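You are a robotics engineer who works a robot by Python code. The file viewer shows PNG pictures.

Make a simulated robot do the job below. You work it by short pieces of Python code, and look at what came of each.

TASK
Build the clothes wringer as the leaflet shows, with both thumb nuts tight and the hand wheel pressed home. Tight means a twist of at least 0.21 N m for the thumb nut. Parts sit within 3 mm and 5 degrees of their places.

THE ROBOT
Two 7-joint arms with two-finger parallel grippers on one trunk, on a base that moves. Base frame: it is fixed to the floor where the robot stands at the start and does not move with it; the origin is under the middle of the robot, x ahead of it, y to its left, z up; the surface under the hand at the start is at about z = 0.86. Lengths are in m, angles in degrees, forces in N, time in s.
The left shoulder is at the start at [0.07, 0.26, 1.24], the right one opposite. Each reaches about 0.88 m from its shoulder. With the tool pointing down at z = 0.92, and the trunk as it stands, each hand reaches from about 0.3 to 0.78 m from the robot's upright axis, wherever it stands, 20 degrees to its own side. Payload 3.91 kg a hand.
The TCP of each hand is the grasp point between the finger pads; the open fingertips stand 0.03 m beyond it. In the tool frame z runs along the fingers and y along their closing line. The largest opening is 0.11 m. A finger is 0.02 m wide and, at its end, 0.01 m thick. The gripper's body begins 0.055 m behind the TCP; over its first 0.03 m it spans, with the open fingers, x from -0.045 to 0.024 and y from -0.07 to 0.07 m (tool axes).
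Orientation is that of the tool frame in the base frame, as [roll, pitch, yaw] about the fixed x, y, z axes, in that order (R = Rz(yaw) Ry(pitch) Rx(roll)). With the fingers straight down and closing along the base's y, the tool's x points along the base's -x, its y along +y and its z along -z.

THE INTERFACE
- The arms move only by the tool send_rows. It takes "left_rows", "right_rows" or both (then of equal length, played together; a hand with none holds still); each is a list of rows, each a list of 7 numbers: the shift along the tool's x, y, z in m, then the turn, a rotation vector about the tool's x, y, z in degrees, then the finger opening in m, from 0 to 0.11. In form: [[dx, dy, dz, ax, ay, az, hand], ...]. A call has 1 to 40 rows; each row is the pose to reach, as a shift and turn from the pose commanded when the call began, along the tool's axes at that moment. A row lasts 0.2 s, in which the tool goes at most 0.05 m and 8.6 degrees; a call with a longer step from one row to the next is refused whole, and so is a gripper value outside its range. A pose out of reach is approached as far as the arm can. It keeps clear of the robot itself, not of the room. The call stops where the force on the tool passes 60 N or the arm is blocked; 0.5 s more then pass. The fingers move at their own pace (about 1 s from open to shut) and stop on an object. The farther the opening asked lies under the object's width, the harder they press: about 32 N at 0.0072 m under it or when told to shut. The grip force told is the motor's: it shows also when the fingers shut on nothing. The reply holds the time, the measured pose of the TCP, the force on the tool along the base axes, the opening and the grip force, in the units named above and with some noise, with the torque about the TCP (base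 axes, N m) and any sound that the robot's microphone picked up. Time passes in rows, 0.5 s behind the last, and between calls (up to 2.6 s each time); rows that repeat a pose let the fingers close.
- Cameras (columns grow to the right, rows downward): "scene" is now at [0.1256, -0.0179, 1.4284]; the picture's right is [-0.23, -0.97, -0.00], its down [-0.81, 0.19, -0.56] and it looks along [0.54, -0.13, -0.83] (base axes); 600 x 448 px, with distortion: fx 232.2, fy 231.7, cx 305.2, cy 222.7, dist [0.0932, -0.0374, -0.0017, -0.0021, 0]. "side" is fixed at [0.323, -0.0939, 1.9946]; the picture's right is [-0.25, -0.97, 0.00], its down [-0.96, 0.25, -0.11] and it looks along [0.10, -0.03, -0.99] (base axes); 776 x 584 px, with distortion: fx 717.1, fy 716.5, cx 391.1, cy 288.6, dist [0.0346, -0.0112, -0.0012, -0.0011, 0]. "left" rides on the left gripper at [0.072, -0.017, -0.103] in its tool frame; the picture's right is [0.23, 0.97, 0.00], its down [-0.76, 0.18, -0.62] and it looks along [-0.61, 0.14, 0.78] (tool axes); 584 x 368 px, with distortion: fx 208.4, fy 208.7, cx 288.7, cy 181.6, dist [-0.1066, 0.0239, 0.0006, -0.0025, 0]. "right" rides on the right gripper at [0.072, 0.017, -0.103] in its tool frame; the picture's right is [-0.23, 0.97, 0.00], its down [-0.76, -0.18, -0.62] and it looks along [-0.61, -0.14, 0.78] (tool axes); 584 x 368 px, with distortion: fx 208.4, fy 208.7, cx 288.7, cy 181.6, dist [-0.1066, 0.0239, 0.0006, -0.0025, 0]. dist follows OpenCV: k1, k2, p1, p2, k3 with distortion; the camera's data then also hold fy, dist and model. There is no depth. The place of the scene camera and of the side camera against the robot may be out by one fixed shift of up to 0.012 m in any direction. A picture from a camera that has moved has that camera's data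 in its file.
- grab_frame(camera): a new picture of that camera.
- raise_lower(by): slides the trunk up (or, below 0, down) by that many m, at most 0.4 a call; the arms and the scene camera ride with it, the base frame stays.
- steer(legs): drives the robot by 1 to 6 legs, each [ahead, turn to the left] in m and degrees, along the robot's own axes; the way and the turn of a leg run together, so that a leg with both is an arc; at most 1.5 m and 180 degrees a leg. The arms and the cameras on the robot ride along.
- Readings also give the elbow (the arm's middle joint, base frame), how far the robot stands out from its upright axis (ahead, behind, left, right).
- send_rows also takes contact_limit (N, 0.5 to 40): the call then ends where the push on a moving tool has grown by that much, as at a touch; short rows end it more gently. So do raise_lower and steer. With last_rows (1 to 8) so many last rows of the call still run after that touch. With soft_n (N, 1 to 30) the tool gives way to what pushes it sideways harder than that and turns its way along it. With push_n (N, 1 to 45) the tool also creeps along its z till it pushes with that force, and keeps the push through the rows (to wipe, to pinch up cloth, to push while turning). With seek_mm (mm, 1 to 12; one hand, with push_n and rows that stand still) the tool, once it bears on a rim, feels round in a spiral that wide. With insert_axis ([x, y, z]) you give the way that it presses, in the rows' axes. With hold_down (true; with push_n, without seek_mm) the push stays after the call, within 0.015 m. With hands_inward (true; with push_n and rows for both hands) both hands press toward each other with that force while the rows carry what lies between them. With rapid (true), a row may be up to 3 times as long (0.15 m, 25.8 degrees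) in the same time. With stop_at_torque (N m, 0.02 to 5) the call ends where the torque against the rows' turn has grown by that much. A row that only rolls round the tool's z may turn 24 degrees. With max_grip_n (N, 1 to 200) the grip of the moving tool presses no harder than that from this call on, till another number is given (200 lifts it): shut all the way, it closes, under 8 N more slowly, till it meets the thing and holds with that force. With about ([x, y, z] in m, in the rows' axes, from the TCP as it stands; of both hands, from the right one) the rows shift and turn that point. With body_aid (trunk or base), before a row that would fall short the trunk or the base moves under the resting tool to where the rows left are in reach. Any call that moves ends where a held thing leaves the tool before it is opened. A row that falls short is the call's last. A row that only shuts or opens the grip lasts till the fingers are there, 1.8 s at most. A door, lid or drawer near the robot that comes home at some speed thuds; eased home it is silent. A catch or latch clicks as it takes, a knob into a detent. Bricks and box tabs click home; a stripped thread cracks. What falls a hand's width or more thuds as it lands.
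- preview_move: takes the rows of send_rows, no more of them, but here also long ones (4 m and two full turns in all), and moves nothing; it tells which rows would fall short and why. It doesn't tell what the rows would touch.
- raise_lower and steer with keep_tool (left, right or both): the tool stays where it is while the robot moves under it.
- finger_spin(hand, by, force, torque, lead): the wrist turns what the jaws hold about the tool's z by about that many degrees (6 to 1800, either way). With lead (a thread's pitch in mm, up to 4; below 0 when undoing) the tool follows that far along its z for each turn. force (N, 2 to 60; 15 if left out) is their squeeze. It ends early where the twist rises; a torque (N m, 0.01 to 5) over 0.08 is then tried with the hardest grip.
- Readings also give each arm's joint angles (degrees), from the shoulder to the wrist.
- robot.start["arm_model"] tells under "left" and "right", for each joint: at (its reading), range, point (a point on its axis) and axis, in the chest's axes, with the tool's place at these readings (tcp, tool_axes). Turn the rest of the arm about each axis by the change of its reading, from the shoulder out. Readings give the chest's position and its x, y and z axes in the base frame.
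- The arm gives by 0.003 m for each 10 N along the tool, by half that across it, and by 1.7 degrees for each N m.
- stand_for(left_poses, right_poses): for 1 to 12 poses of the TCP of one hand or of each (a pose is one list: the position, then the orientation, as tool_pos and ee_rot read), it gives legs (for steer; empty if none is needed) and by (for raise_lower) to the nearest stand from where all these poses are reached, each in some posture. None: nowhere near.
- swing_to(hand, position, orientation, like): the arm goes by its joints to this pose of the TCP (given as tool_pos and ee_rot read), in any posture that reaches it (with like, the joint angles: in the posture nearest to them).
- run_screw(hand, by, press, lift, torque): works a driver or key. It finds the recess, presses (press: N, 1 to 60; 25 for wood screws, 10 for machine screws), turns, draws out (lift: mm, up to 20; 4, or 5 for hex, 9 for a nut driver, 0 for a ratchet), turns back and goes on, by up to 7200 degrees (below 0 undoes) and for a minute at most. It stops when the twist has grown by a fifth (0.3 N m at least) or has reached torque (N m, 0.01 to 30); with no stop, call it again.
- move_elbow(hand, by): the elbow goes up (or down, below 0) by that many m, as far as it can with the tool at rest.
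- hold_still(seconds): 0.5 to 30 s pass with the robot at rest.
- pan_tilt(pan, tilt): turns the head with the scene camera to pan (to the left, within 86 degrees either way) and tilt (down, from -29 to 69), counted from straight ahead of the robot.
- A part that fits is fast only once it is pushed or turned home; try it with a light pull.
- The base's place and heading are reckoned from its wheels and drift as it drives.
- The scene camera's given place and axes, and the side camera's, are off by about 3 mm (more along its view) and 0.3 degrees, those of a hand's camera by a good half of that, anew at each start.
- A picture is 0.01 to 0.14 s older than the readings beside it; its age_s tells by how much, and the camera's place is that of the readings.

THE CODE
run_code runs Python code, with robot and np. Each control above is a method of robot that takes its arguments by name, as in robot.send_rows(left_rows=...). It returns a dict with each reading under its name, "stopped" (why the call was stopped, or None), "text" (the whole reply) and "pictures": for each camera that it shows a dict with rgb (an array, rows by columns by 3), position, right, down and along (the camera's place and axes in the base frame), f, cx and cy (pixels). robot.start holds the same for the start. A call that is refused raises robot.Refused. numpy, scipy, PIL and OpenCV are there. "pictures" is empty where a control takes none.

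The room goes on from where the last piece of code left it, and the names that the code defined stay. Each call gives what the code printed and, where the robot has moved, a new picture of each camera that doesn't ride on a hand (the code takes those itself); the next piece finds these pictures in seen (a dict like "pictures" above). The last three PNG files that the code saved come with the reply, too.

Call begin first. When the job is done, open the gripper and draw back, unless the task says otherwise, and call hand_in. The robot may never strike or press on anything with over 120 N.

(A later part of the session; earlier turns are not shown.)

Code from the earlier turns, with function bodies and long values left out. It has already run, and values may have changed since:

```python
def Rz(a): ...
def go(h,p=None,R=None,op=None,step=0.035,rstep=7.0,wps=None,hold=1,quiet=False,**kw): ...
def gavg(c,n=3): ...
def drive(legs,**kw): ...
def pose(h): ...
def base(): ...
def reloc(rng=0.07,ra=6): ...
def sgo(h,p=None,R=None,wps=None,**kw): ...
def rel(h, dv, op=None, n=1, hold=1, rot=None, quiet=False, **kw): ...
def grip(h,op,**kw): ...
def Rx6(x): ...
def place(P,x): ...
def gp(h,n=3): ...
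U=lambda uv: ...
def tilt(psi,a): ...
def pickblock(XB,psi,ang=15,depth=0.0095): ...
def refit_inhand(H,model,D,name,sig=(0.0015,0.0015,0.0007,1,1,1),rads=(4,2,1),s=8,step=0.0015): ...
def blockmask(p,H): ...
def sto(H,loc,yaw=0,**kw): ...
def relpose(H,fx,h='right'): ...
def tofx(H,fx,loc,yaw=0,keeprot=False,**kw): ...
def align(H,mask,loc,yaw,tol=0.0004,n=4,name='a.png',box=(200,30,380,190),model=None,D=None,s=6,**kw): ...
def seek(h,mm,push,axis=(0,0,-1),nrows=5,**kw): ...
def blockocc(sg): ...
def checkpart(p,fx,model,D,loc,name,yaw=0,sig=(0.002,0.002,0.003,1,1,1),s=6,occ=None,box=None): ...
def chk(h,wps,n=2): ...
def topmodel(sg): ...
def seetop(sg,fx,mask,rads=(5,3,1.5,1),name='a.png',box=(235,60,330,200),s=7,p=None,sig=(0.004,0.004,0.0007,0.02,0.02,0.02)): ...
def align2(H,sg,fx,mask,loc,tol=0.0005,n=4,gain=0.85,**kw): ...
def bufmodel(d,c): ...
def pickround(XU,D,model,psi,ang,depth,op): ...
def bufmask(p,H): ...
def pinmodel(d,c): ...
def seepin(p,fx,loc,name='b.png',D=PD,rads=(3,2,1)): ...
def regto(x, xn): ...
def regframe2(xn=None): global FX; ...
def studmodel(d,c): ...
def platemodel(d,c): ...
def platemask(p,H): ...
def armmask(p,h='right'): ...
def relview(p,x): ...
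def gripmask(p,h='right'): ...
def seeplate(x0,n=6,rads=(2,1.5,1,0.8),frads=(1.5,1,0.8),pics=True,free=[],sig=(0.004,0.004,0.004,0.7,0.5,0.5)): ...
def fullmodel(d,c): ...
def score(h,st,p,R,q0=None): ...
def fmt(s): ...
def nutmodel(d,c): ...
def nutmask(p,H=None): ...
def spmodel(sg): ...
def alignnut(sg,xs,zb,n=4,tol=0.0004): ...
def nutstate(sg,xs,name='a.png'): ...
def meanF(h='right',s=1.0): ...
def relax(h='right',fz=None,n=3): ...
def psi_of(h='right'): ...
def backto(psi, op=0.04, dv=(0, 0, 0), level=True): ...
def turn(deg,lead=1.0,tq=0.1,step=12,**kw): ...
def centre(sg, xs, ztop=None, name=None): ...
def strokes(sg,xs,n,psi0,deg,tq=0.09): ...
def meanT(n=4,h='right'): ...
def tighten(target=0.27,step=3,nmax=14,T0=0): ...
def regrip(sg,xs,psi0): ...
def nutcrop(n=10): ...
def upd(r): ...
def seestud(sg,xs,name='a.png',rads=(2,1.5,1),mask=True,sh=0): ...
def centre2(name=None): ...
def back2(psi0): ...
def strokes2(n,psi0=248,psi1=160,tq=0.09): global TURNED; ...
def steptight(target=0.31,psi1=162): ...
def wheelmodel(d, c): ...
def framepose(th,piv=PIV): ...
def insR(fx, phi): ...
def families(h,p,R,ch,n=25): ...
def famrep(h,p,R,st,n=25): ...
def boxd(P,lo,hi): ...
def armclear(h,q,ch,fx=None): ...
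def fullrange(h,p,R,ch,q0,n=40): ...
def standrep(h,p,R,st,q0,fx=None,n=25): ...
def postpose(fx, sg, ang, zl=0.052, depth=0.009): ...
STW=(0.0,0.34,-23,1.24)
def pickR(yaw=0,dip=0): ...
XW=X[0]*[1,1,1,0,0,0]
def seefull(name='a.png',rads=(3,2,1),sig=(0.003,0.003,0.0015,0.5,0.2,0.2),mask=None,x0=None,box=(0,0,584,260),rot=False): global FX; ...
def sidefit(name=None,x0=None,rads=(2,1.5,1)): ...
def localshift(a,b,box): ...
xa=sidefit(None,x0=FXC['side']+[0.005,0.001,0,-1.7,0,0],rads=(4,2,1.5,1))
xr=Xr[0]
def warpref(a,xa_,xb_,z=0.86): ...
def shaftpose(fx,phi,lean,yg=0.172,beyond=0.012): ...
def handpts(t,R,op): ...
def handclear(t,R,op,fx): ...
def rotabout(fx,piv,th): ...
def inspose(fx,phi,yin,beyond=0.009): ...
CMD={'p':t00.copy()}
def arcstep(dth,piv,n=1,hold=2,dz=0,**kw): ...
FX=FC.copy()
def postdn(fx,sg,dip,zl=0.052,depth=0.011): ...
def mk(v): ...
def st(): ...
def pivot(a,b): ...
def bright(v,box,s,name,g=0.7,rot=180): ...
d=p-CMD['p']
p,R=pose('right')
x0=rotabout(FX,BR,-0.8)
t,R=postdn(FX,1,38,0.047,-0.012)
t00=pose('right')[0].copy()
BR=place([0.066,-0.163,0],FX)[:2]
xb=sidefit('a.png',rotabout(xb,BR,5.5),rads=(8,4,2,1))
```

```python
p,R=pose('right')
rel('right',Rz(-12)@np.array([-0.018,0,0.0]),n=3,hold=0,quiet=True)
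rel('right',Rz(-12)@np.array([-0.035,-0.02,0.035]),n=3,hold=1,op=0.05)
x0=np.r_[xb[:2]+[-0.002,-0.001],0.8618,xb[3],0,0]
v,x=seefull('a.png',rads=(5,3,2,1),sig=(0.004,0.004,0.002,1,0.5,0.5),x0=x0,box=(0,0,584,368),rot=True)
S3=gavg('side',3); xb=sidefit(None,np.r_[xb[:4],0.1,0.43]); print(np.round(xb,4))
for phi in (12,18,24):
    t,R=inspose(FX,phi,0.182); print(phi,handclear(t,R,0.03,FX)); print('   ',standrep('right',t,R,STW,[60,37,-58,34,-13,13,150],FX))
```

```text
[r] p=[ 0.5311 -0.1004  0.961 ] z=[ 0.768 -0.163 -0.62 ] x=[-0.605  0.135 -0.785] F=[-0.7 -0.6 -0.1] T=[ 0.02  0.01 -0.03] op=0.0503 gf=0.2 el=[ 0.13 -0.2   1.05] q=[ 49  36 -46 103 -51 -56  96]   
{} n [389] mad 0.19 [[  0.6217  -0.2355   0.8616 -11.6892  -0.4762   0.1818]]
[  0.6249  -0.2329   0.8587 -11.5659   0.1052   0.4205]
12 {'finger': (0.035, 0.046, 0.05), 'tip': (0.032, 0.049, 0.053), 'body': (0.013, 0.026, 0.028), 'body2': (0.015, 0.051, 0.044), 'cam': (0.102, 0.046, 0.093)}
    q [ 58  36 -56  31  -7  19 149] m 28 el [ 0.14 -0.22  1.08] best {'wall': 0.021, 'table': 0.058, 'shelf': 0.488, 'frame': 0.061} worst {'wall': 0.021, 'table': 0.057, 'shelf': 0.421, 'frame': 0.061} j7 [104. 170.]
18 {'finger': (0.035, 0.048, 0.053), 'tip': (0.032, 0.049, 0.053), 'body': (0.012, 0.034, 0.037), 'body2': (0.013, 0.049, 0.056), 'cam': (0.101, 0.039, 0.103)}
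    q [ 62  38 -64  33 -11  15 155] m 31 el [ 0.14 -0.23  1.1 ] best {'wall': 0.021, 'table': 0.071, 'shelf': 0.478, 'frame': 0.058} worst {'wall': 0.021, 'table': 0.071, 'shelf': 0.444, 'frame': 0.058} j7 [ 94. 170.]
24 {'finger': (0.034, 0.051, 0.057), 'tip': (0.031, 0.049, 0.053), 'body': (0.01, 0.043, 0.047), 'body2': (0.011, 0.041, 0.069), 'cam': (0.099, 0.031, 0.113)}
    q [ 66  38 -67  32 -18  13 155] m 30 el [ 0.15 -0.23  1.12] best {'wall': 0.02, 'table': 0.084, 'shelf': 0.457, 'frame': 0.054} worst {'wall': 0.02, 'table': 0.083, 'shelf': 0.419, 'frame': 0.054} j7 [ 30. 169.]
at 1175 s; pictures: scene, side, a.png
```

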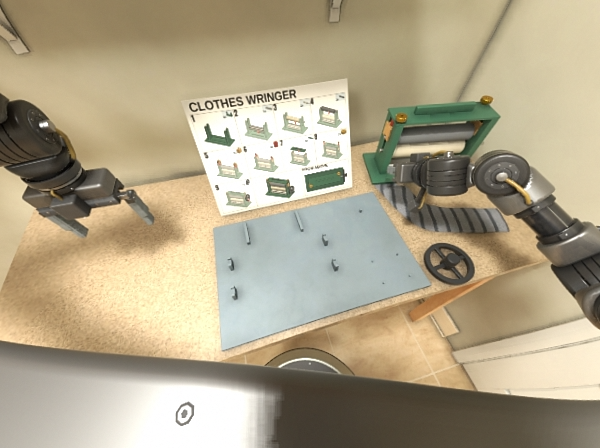

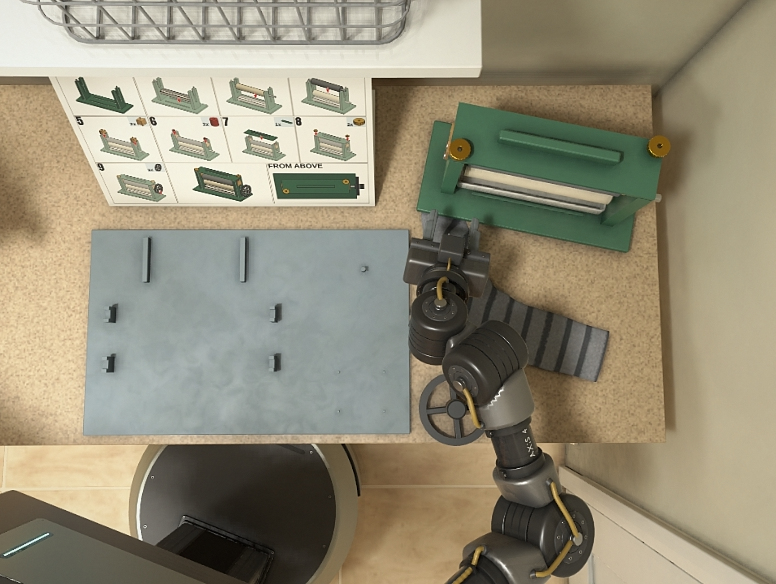

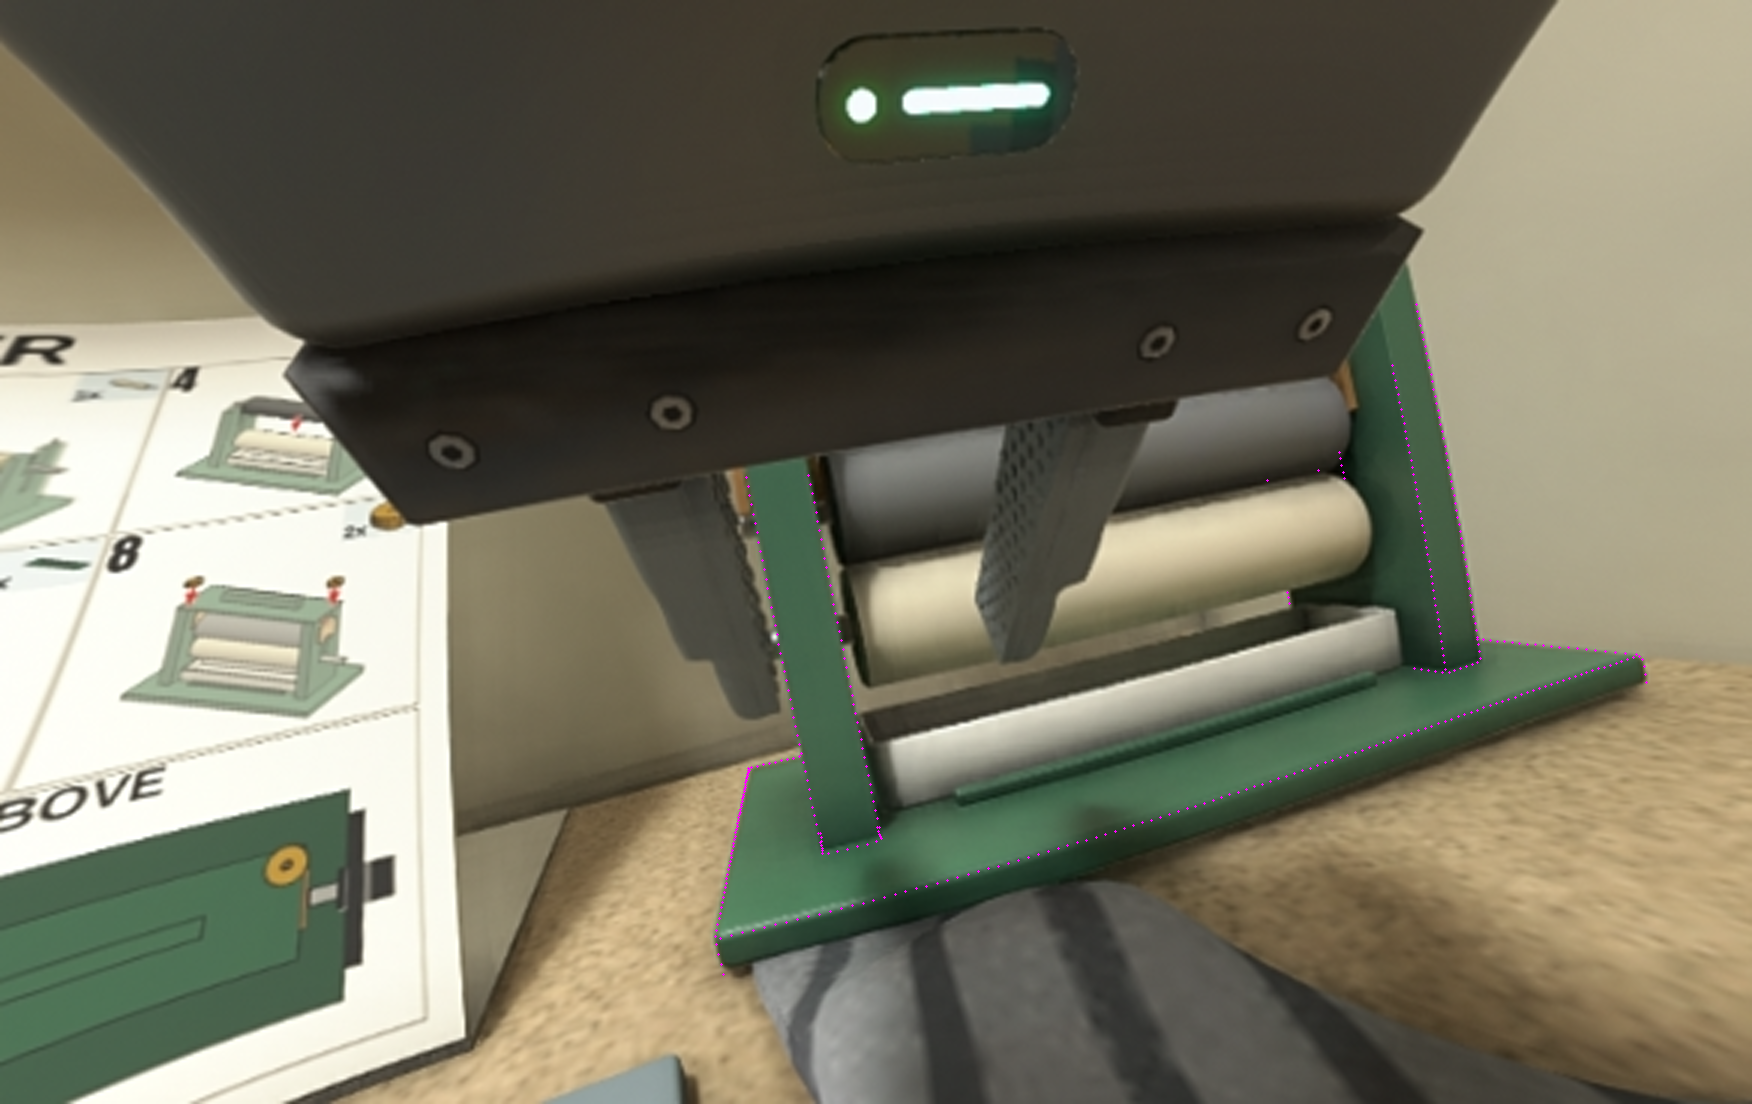

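```python
FX[1]+=0.0022
t,R=inspose(FX,18,0.16)
print(t,R[:,2])
p,R0=pose('right')
pre=t-0.11*R[:,2]
w1=(np.array([0.48,-0.16,1.02]),R0)
w2=(np.array([0.46,-0.33,1.02]),R)
r=sgo('right',wps=[w1,w2,(pre,R)],op=0.04)
v,x=seefull('a.png',rads=(4,2,1),sig=(0.004,0.004,0.002,0.6,0.5,0.5),box=(0,0,584,368),rot=False)
```

```text
[ 0.5638 -0.4148  0.9467] [ 0.9313 -0.1927 -0.309 ]
[r] p=[ 0.4587 -0.3942  0.9828] z=[ 0.932 -0.194 -0.306] x=[0.205 0.979 0.002] F=[-0.4 -0.1  1. ] T=[ 0.01 -0.02  0.  ] op=0.0404 gf=0.0 el=[ 0.   -0.23  1.03] q=[ 28  48 -11  77 -31 -10 141]   
{} n [329] mad 0.3 [[  0.6225  -0.2319   0.8605 -11.7645   0.016    0.3759]]
at 1179 s; pictures: scene, side, a.png
```

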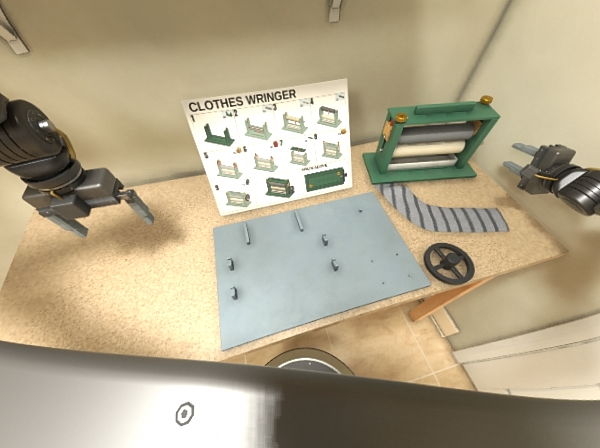

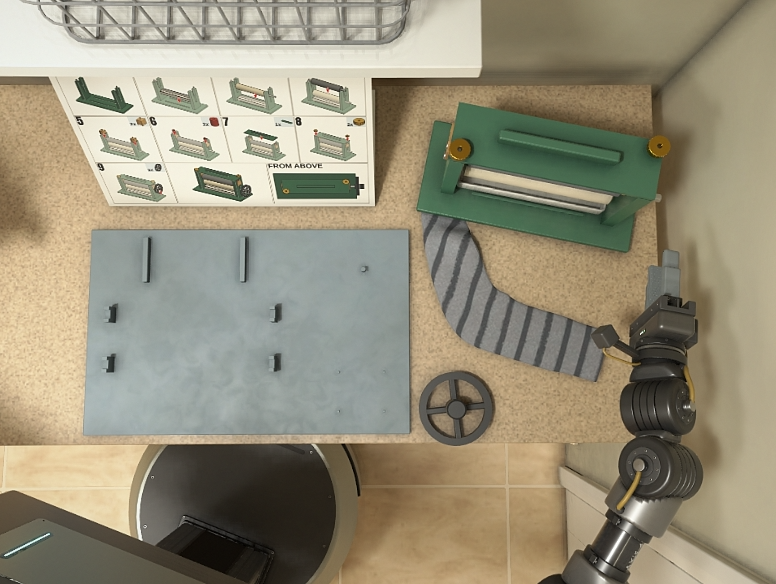

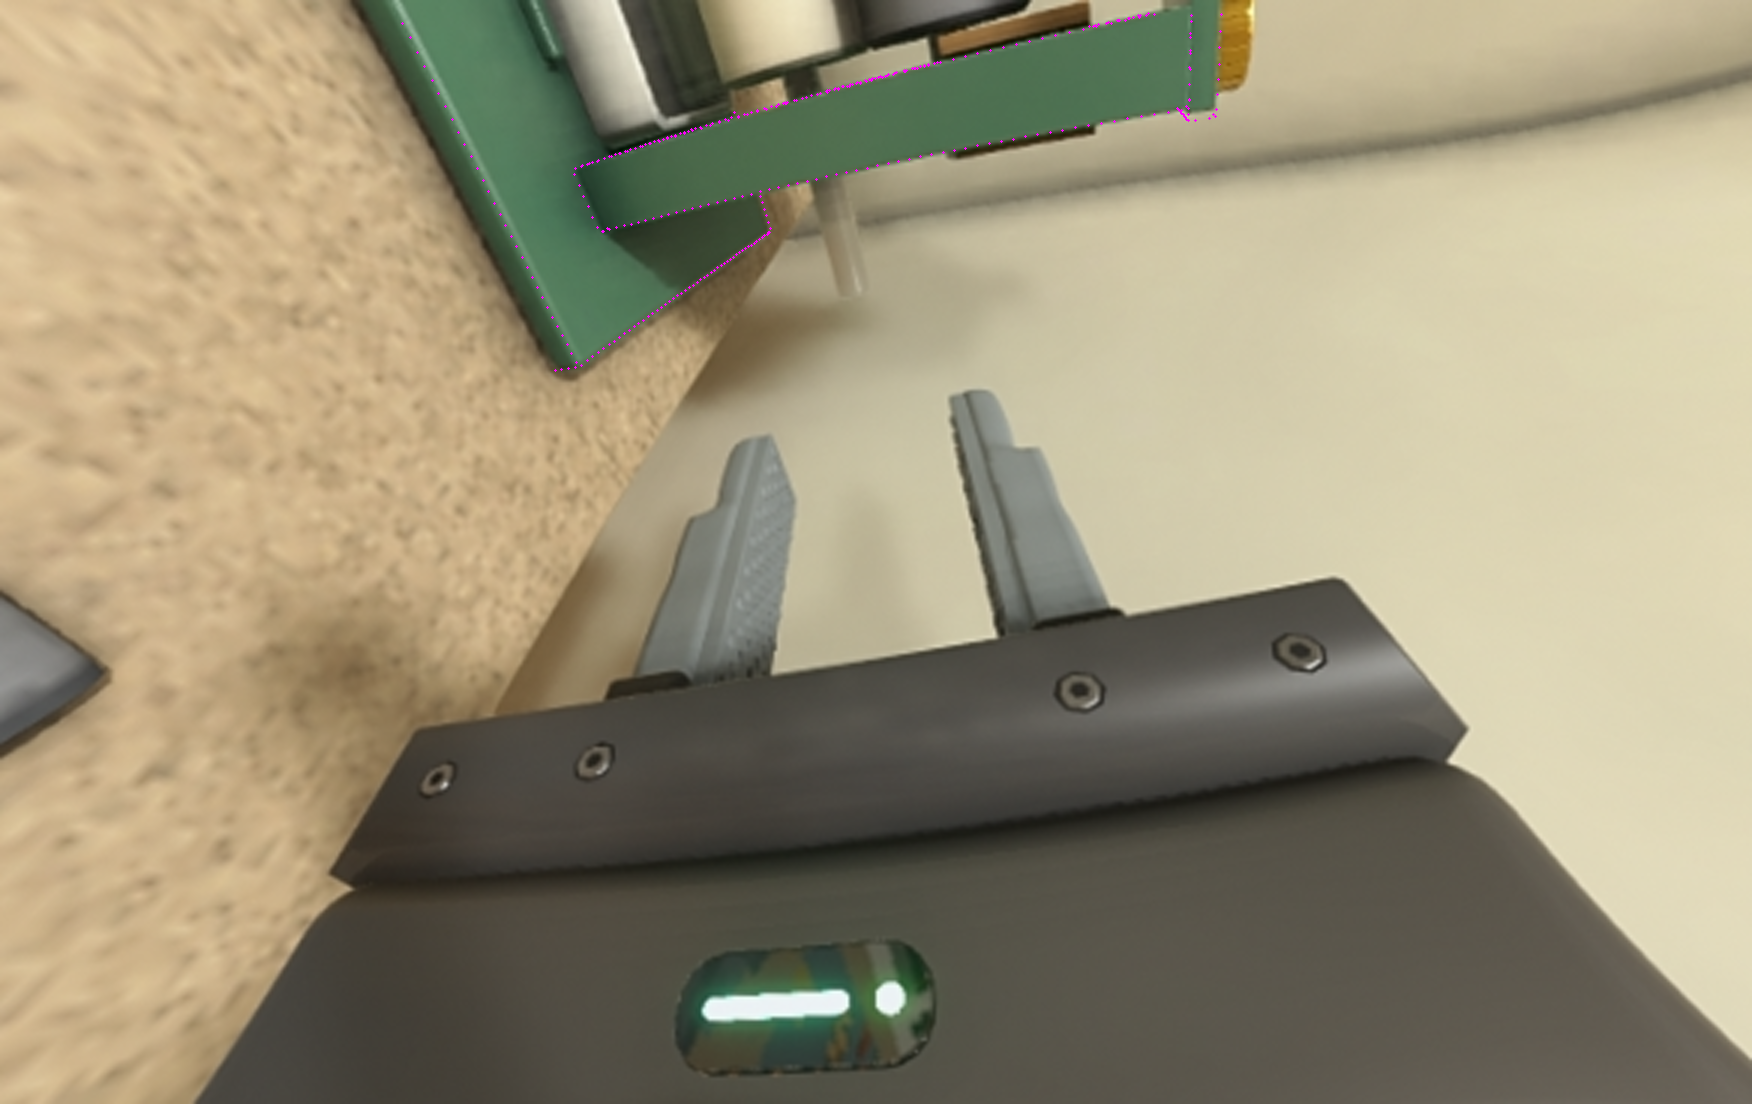

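```python
FXd=FX.copy(); vd1=v
t,R=inspose(FX,18,0.188); print(handclear(t,R,0.03,FX))
r=go('right',t-0.07*R[:,2],R,op=0.03,step=0.01,contact_limit=3)
v,x=seefull('a.png',rads=(3,2,1),sig=(0.004,0.004,0.002,0.6,0.3,0.3),box=(0,0,584,368),rot=False); vd2=v; FXd2=x.copy()
r=go('right',t,R,op=0.03,step=0.005,contact_limit=3)
print(np.round(meanF(),1))
v=gp('right',4); bright(v,(0,0,584,368),2.5,'b.png',0.9,0)
```

```text
{'finger': (0.032, 0.052, 0.052), 'tip': (0.029, 0.053, 0.052), 'body': (0.009, 0.038, 0.036), 'body2': (0.011, 0.053, 0.055), 'cam': (0.099, 0.039, 0.102)}
[r] p=[ 0.4942 -0.4261  0.9672] z=[ 0.932 -0.192 -0.307] x=[ 0.201  0.98  -0.002] F=[0.1 0.5 0.2] T=[-0.    0.01  0.01] op=0.0305 gf=0.0 el=[ 0.06 -0.23  1.04] q=[ 39  44 -16  59 -32  -3 132] {'wall': 0.03}  
{} n [198] mad 0.18 [[  0.6204  -0.2315   0.8633 -11.6638  -0.1922   0.0441]]
[r] p=[ 0.5583 -0.4418  0.9436] z=[ 0.931 -0.196 -0.307] x=[ 0.205  0.979 -0.003] F=[-0.   0.4  0.8] T=[-0.03  0.02  0.03] op=0.0305 gf=0.1 el=[ 0.18 -0.21  1.11] q=[ 61  33 -30  18 -30  14 120] {'wall': 0.014, 'table': 0.027}  
[0.  0.3 0.1]
at 1186 s; pictures: scene, side, a.png, b.png
```

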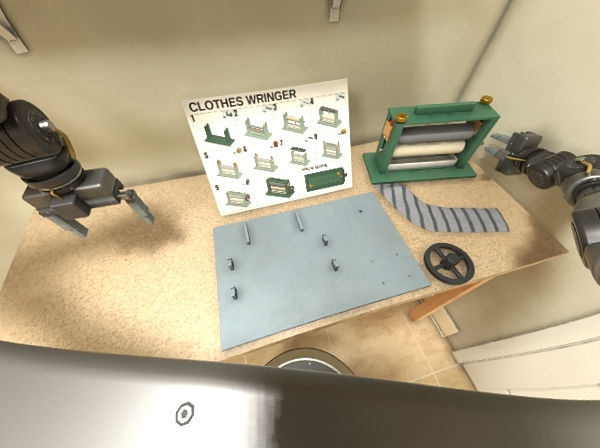

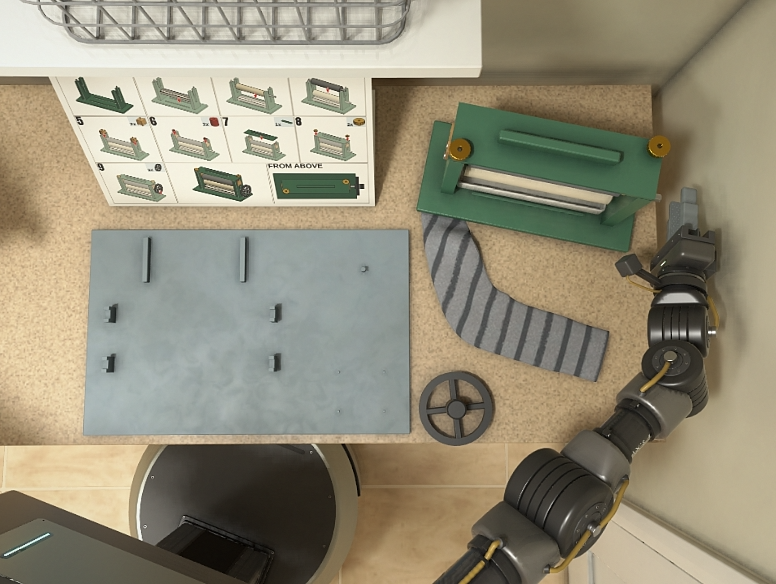

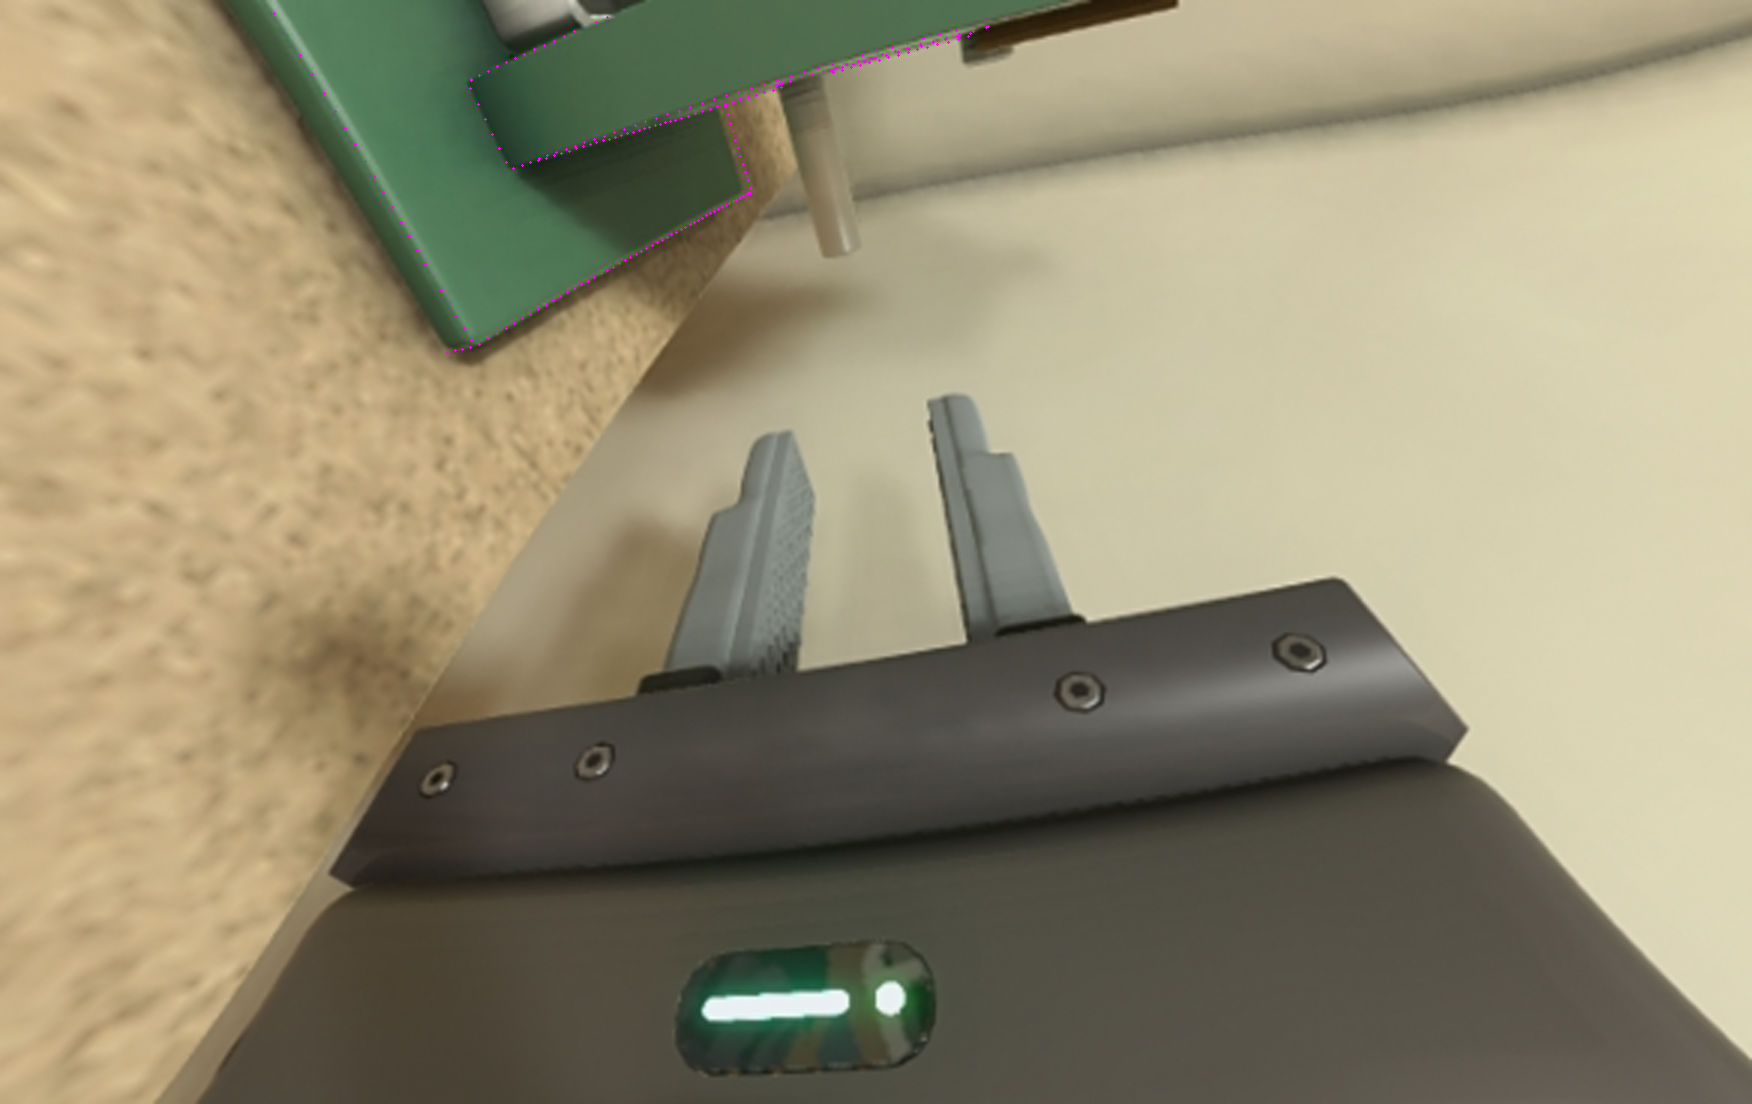

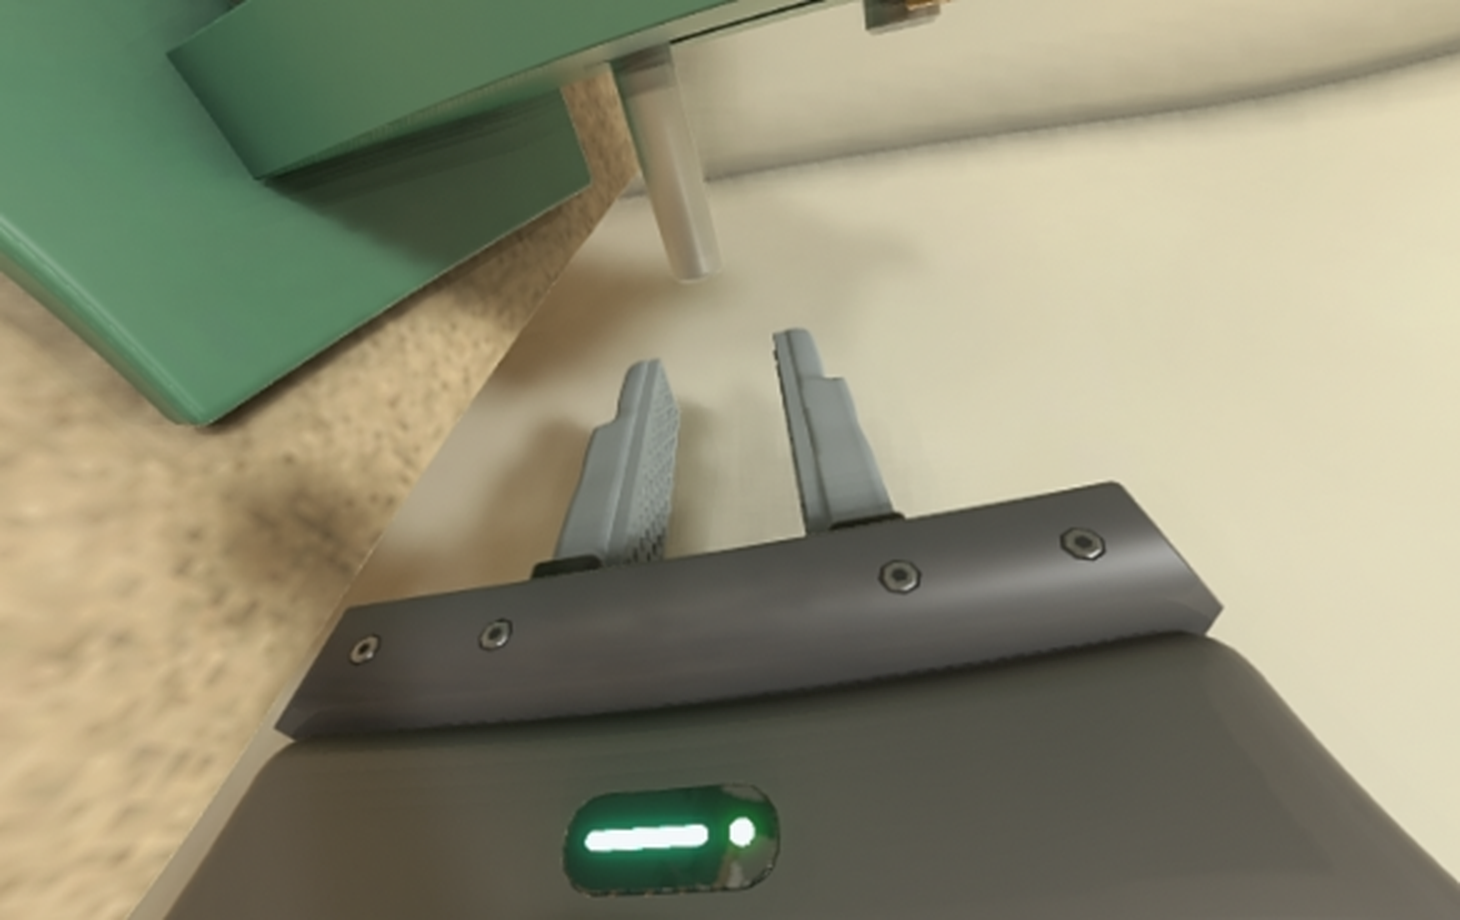

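```python
FX=np.r_[FXd[:3],-11.7,0,0]
vd3,x3=seefull('a.png',rads=(4,3,2,1),sig=(0.004,0.004,0.003,0.3,0.15,0.15),box=(0,0,400,240),rot=False); FXd3=x3.copy()
t3,R3=pose('right')
loc=lambda p,fx=None: Rx6(FX if fx is None else fx).T@(p-(FX if fx is None else fx)[:3])
print('tcp local',np.round(loc(t3),4))
grip('right',0.0)
# 1: axial touch
r=rel('right',0.028*R3[:,0],n=14,hold=0,contact_limit=1.5); F=meanF(); pa=pose('right')[0]; print('axial',np.round(F,1),np.round(loc(pa),4))
```

```text
{} n [152] mad 0.1 [[  0.6203  -0.2319   0.8637 -11.7462  -0.1116  -0.0041]]
tcp local [-0.0182 -0.2183  0.0797]
[r] p=[ 0.5583 -0.442   0.9432] z=[ 0.931 -0.196 -0.309] x=[ 0.205  0.979 -0.003] F=[ 0.7 -0.3 -0.1] T=[0.   0.02 0.02] op=0.0 gf=22.3 el=[ 0.18 -0.21  1.11] q=[ 61  33 -30  18 -30  14 120] {'wall': 0.015, 'table': 0.026}  
[r] p=[ 0.5638 -0.4196  0.9449] z=[ 0.931 -0.196 -0.307] x=[ 0.205  0.979 -0.003] F=[-0.7  1.  -0.1] T=[-0.02 -0.01  0.02] op=0.0 gf=22.3 el=[ 0.15 -0.21  1.07] q=[ 52  34 -22  35 -29   3 122] {'wall': 0.038, 'table': 0.028} STOP:stopped in row 14 (right hand): the force on the tool changed by as much as was asked; the commanded pose now  
axial [ 0.4 -0.5  0. ] [-0.0173 -0.1936  0.0806]
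at 1192 s; pictures: scene, side, a.png
```

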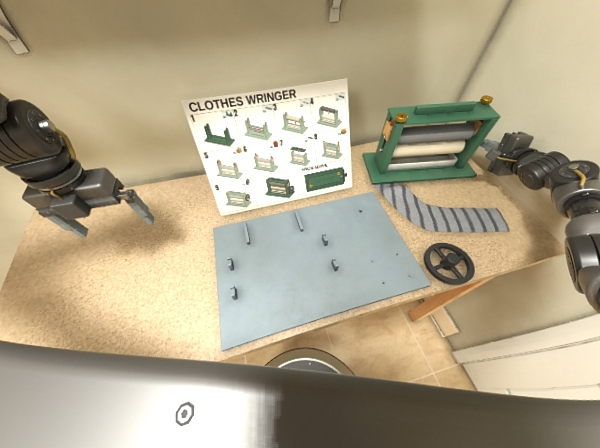

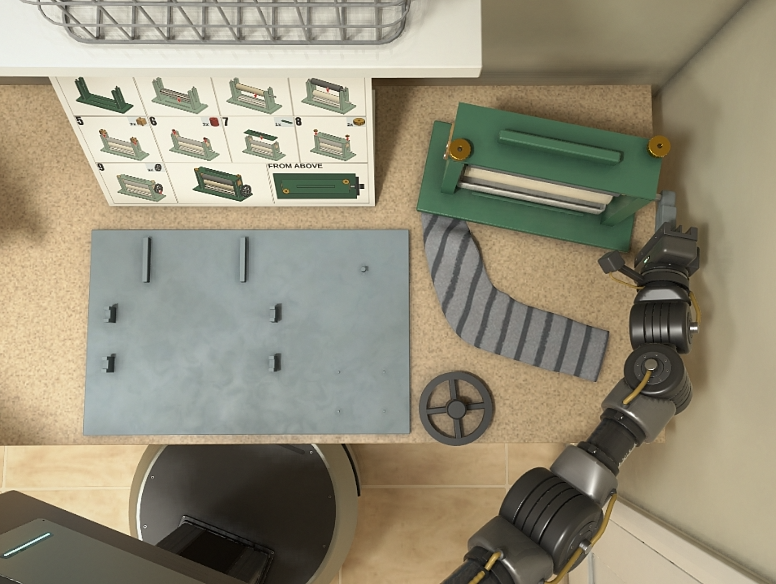

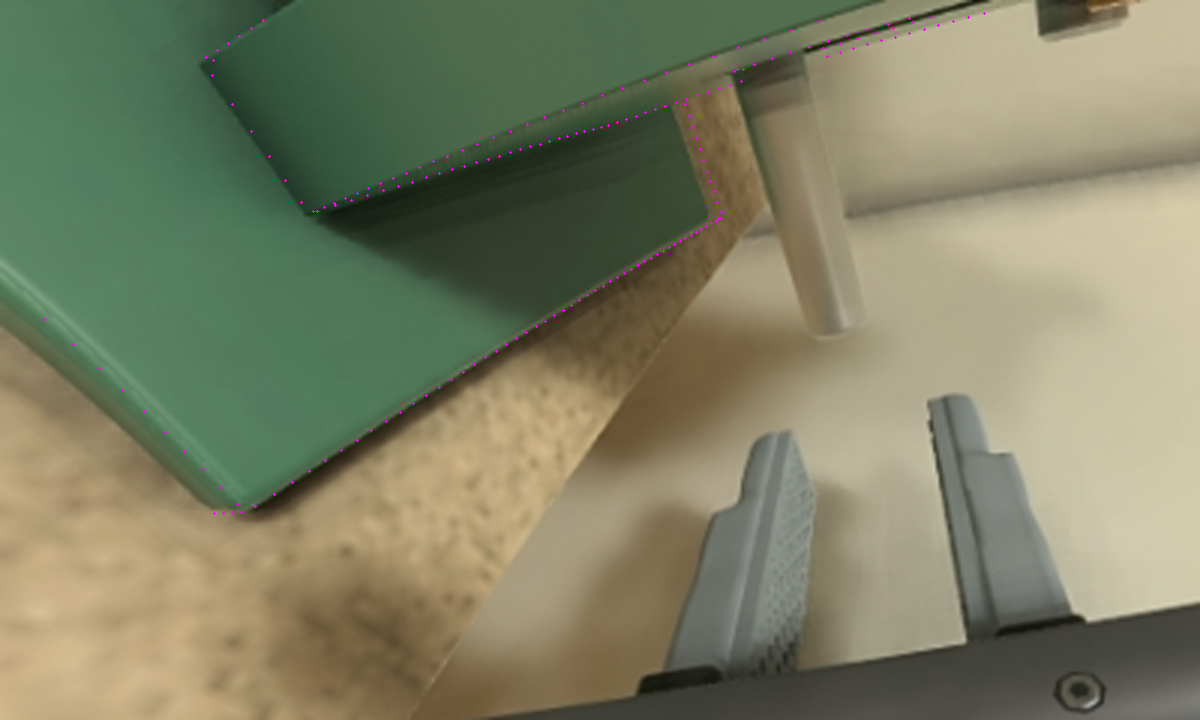

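```python
R=R3
rel('right',-0.004*R[:,0],hold=0,quiet=True); rel('right',-0.024*R[:,2],n=2,hold=0,quiet=True); rel('right',0.019*R[:,0],n=2,hold=2,quiet=True)
r=rel('right',0.016*R[:,2],n=16,hold=0,contact_limit=2.0); F=meanF(); pb=pose('right')[0]; print('front',np.round(F,1),np.round(loc(pb+0.036*R[:,2]),4))
rel('right',-0.004*R[:,2],hold=1,quiet=True); grip('right',0.03)
rel('right',0.019*R[:,2],n=4,hold=1,contact_limit=3)
grip('right',0.0); F=meanF(); pc_=pose('right')[0]; print('pinch',np.round(F,1),np.round(R.T@F,1),np.round(loc(pc_+0.021*R[:,2]),4))
```

```text
[r] p=[ 0.5504 -0.3995  0.9503] z=[ 0.93  -0.195 -0.311] x=[ 0.205  0.979 -0.   ] F=[-0.4  1.5  0.7] T=[-0.   -0.02  0.  ] op=0.0 gf=22.4 el=[ 0.11 -0.21  1.04] q=[ 45  36 -17  50 -29  -4 126] {'table': 0.034} STOP:stopped in row 8 (right hand): the force on the tool changed by as much as was asked; the commanded pose now l 
front [-0.5  0.1 -0. ] [-0.0001 -0.1784  0.0755]
[r] p=[ 0.5462 -0.3989  0.9508] z=[ 0.93  -0.196 -0.311] x=[0.206 0.978 0.002] F=[ 0.2 -0.   0.3] T=[ 0.01 -0.03 -0.02] op=0.0301 gf=0.1 el=[ 0.11 -0.21  1.04] q=[ 44  36 -17  52 -30  -5 126] {'table': 0.035}  
[r] p=[ 0.5643 -0.4025  0.9465] z=[ 0.931 -0.194 -0.311] x=[0.205 0.979 0.002] F=[-0.7  0.6  0.4] T=[ 0.03 -0.    0.  ] op=0.0301 gf=0.0 el=[ 0.13 -0.2   1.05] q=[ 48  34 -19  43 -29  -2 123] {'table': 0.029}  
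[r] p=[ 0.5645 -0.4041  0.9473] z=[ 0.931 -0.196 -0.307] x=[0.206 0.978 0.   ] F=[1.7 0.1 2.1] T=[ 0.01 -0.03  0.03] op=0.0119 gf=32.3 el=[ 0.13 -0.2   1.05] q=[ 48  34 -19  43 -29  -2 123] {'table': 0.03}  
pinch [ 1.4 -1.1  2.8] [-0.8  3.1  0.6] [ 0.0004 -0.18    0.0771]
at 1202 s; pictures: scene, side
```

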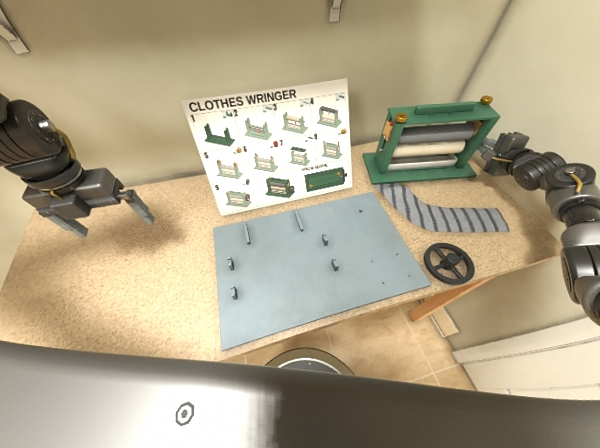

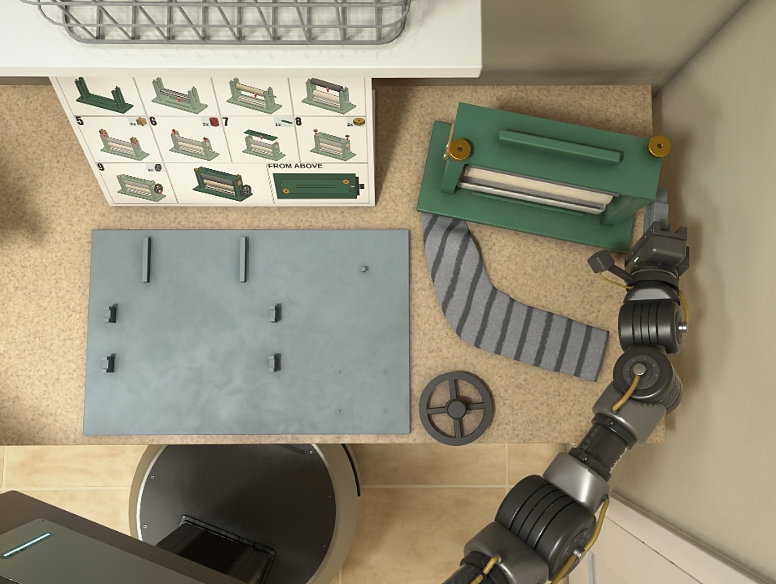

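```python
p0=pose('right')[0].copy()
for i in range(12):
    rel('right',0.0012*R[:,0],hold=1,quiet=True); F=R.T@meanF('right',0.5); p=pose('right')[0]
    print(i,np.round(F,1),np.round(R.T@(p-p0)*1000,1))
    if F[0]<-10: break
```

```text
0 [-2.9  3.3  2.1] [ 0.  -0.  -0.1]
1 [-5.6  4.6  1.9] [ 0.1 -0.1 -0.1]
2 [-7.   4.9  1.9] [ 0.2 -0.1 -0.1]
3 [-9.1  4.4  2.2] [ 0.3 -0.1 -0.1]
4 [-10.1   3.7   2.6] [ 0.4 -0.1 -0.2]
at 1207 s; pictures: scene, side
```

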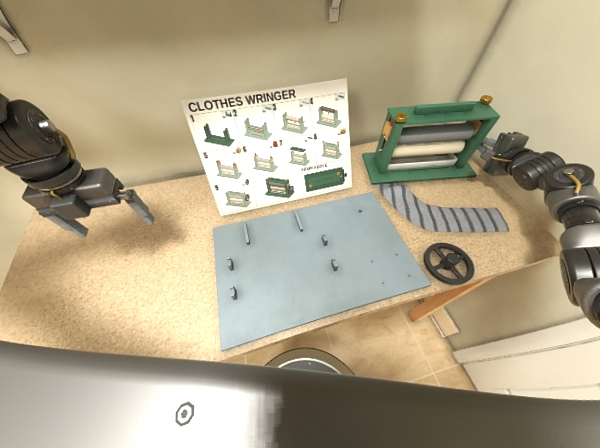

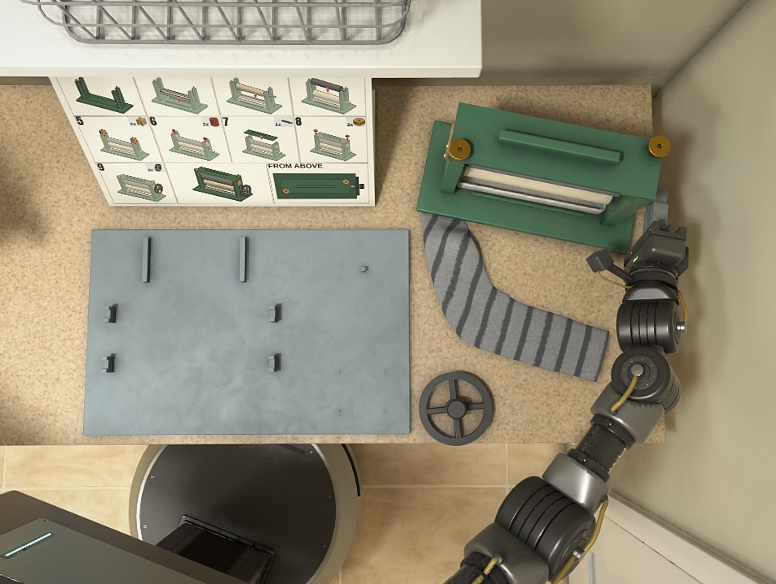

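```python
rel('right',-0.0055*R[:,0],hold=1,quiet=True); print(np.round(meanF(),1))
grip('right',0.04)
rel('right',-0.04*R[:,2],n=4,hold=0,contact_limit=4,quiet=True)
SH_CAL=dict(fx=FX.copy(),c=np.array([0.0006,-0.1836,0.0771]),t3=t3.copy(),R3=R3.copy())
r=sgo('right',np.array([0.46,-0.33,1.04]),R)
print(XW, base())
XWc=np.array(XW[:3]); Rp=pickR()
tp=XWc+np.array([0,0,0.0295])-(0.03-0.010)*Rp[:,2]
for stp in [(-0.26,0.45,-23,1.2),(-0.26,0.45,-23,1.24),(-0.22,0.44,-22,1.22),(-0.28,0.46,-22,1.22)]:
    print(stp); 
    for d in (0,0.08):
        print('   ',standrep('right',tp-d*Rp[:,2],Rp,stp,[25,39,-36,82,2,5,46]))
print(handclear(tp,Rp,0.05,FX))
```

```text
[-0.4 -1.7  2.9]
[r] p=[ 0.5642 -0.4035  0.9446] z=[ 0.93  -0.198 -0.309] x=[ 0.208  0.978 -0.   ] F=[0.5 0.  0.1] T=[-0.01  0.02 -0.01] op=0.0408 gf=0.1 el=[ 0.13 -0.2   1.05] q=[ 48  34 -18  44 -29  -2 123] {'table': 0.029}  
[r] p=[ 0.4614 -0.3331  1.041 ] z=[ 0.931 -0.194 -0.311] x=[ 0.203  0.979 -0.003] F=[ 0.2 -0.6 -0.4] T=[-0.01 -0.02  0.  ] op=0.0408 gf=0.0 el=[ 0.   -0.23  1.02] q=[ 27  47  -5  94 -38 -24 148]   
[ 0.2695 -0.1075  0.8592  0.      0.     -0.    ] [  0.0027   0.3478 -21.9082]
(-0.26, 0.45, -23, 1.2)
    q [ 24  39 -36  84   3   3  45] m 60 el [-0.25 -0.08  0.93] best {'wall': 0.322, 'table': 0.034, 'shelf': 0.636} worst {'wall': 0.267, 'table': 0.034, 'shelf': 0.636} j7 [-23.  92.]
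    q [ 15  50 -38  96  12   3  49] m 47 el [-0.32 -0.11  0.95] best {'wall': 0.308, 'table': 0.111, 'shelf': 0.69} worst {'wall': 0.245, 'table': 0.111, 'shelf': 0.69} j7 [ 2. 79.]
(-0.26, 0.45, -23, 1.24)
    q [ 26  38 -42  77   9   9  46] m 60 el [-0.24 -0.08  0.97] best {'wall': 0.325, 'table': 0.034, 'shelf': 0.636} worst {'wall': 0.284, 'table': 0.034, 'shelf': 0.636} j7 [-36.  96.]
    q [ 14  46 -39  89  14   8  48] m 54 el [-0.32 -0.09  0.98] best {'wall': 0.322, 'table': 0.111, 'shelf': 0.69} worst {'wall': 0.26, 'table': 0.111, 'shelf': 0.69} j7 [-8. 83.]
(-0.22, 0.44, -22, 1.22)
    q [ 18  44 -40  89  12   4  47] m 54 el [-0.24 -0.1   0.96] best {'wall': 0.311, 'table': 0.034, 'shelf': 0.636} worst {'wall': 0.251, 'table': 0.034, 'shelf': 0.636} j7 [-11.  84.]
    q [  8  54 -42 100  22   4  50] m 44 el [-0.31 -0.12  0.99] best {'wall': 0.291, 'table': 0.111, 'shelf': 0.69} worst {'wall': 0.234, 'table': 0.111, 'shelf': 0.69} j7 [ 5. 73.]
(-0.28, 0.46, -22, 1.22)
    q [ 26  37 -36  76   3   8  45] m 59 el [-0.24 -0.06  0.95] best {'wall': 0.325, 'table': 0.034, 'shelf': 0.636} worst {'wall': 0.29, 'table': 0.034, 'shelf': 0.636} j7 [-37.  98.]
    q [ 16  47 -38  89  12   6  49] m 54 el [-0.32 -0.09  0.97] best {'wall': 0.323, 'table': 0.111, 'shelf': 0.69} worst {'wall': 0.264, 'table': 0.111, 'shelf': 0.69} j7 [-7. 85.]
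{'finger': (0.335, 0.304, 0.016), 'tip': (0.344, 0.277, 0.018), 'body': (0.31, 0.353, 0.024), 'body2': (0.32, 0.384, 0.053), 'cam': (0.372, 0.388, 0.046)}
at 1214 s; pictures: scene, side
```

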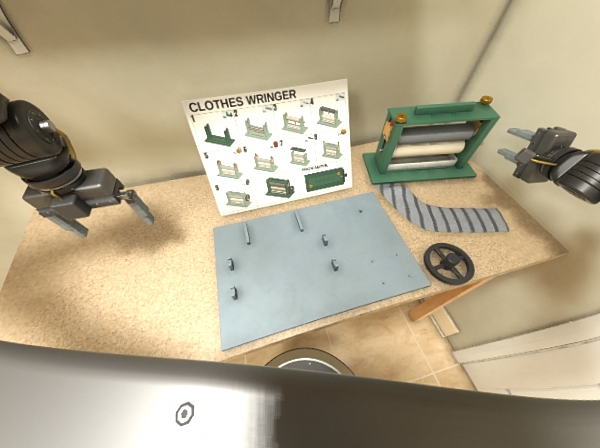

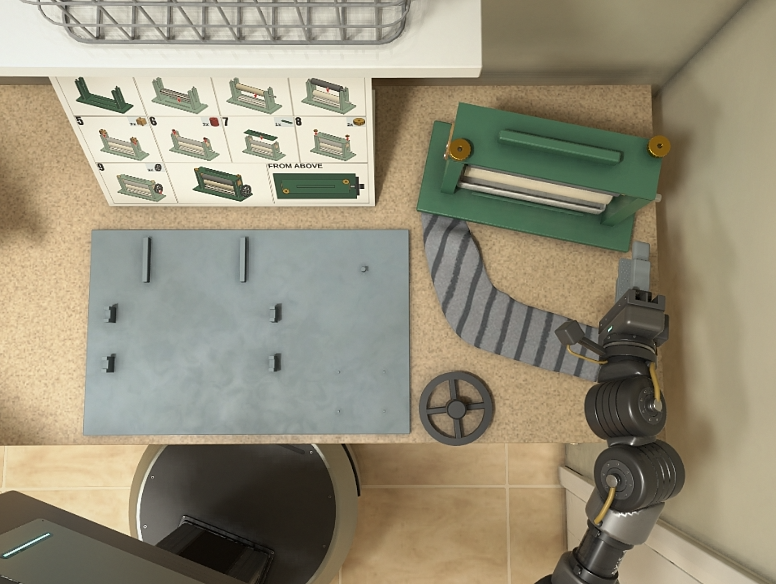

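```python
r=sgo('right',np.array([0.47,-0.22,1.07]),Rp,op=0.055)
r=drive([[-0.28,0]])
p=reloc(0.03,3)
```

```text
[r] p=[ 0.4691 -0.218   1.07  ] z=[ 1.    -0.004  0.001] x=[ 0.001  0.002 -1.   ] F=[-0.2 -0.6 -0.2] T=[-0.01 -0.    0.01] op=0.0556 gf=0.1 el=[-0.03 -0.23  1.02] q=[ 21  51 -21 107  -8 -13  56]   
base [ -0.2509   0.4471 -21.7082] out [0.684, 0.284, 0.67, 0.629] None
[l] p=[0.2457 0.7027 1.0391] z=[ 0.002  0.002 -1.   ] x=[ 1.    -0.026  0.002] F=[ 0.5 -0.3 -0.3] T=[-0.01 -0.05  0.04] op=0.11 gf=0.0 el=[0.17 0.92 1.36] q=[ 135   64 -135  132  -76   11   -8]   
[r] p=[ 0.2103 -0.1164  1.0709] z=[ 1.    -0.011  0.003] x=[ 0.003  0.006 -1.   ] F=[-0.4  0.3  0.3] T=[ 0.   -0.01 -0.01] op=0.0556 gf=0.1 el=[-0.29 -0.13  1.02] q=[ 21  51 -21 107  -8 -13  56]   
mat fit [ 10.6 -11.5] -0.1 n [40, 35, 40, 39] res [0.6, 0.7, 0.4, 0.4]
base now [ -0.2603   0.4513 -21.61  ]
at 1219 s; pictures: scene, side
```

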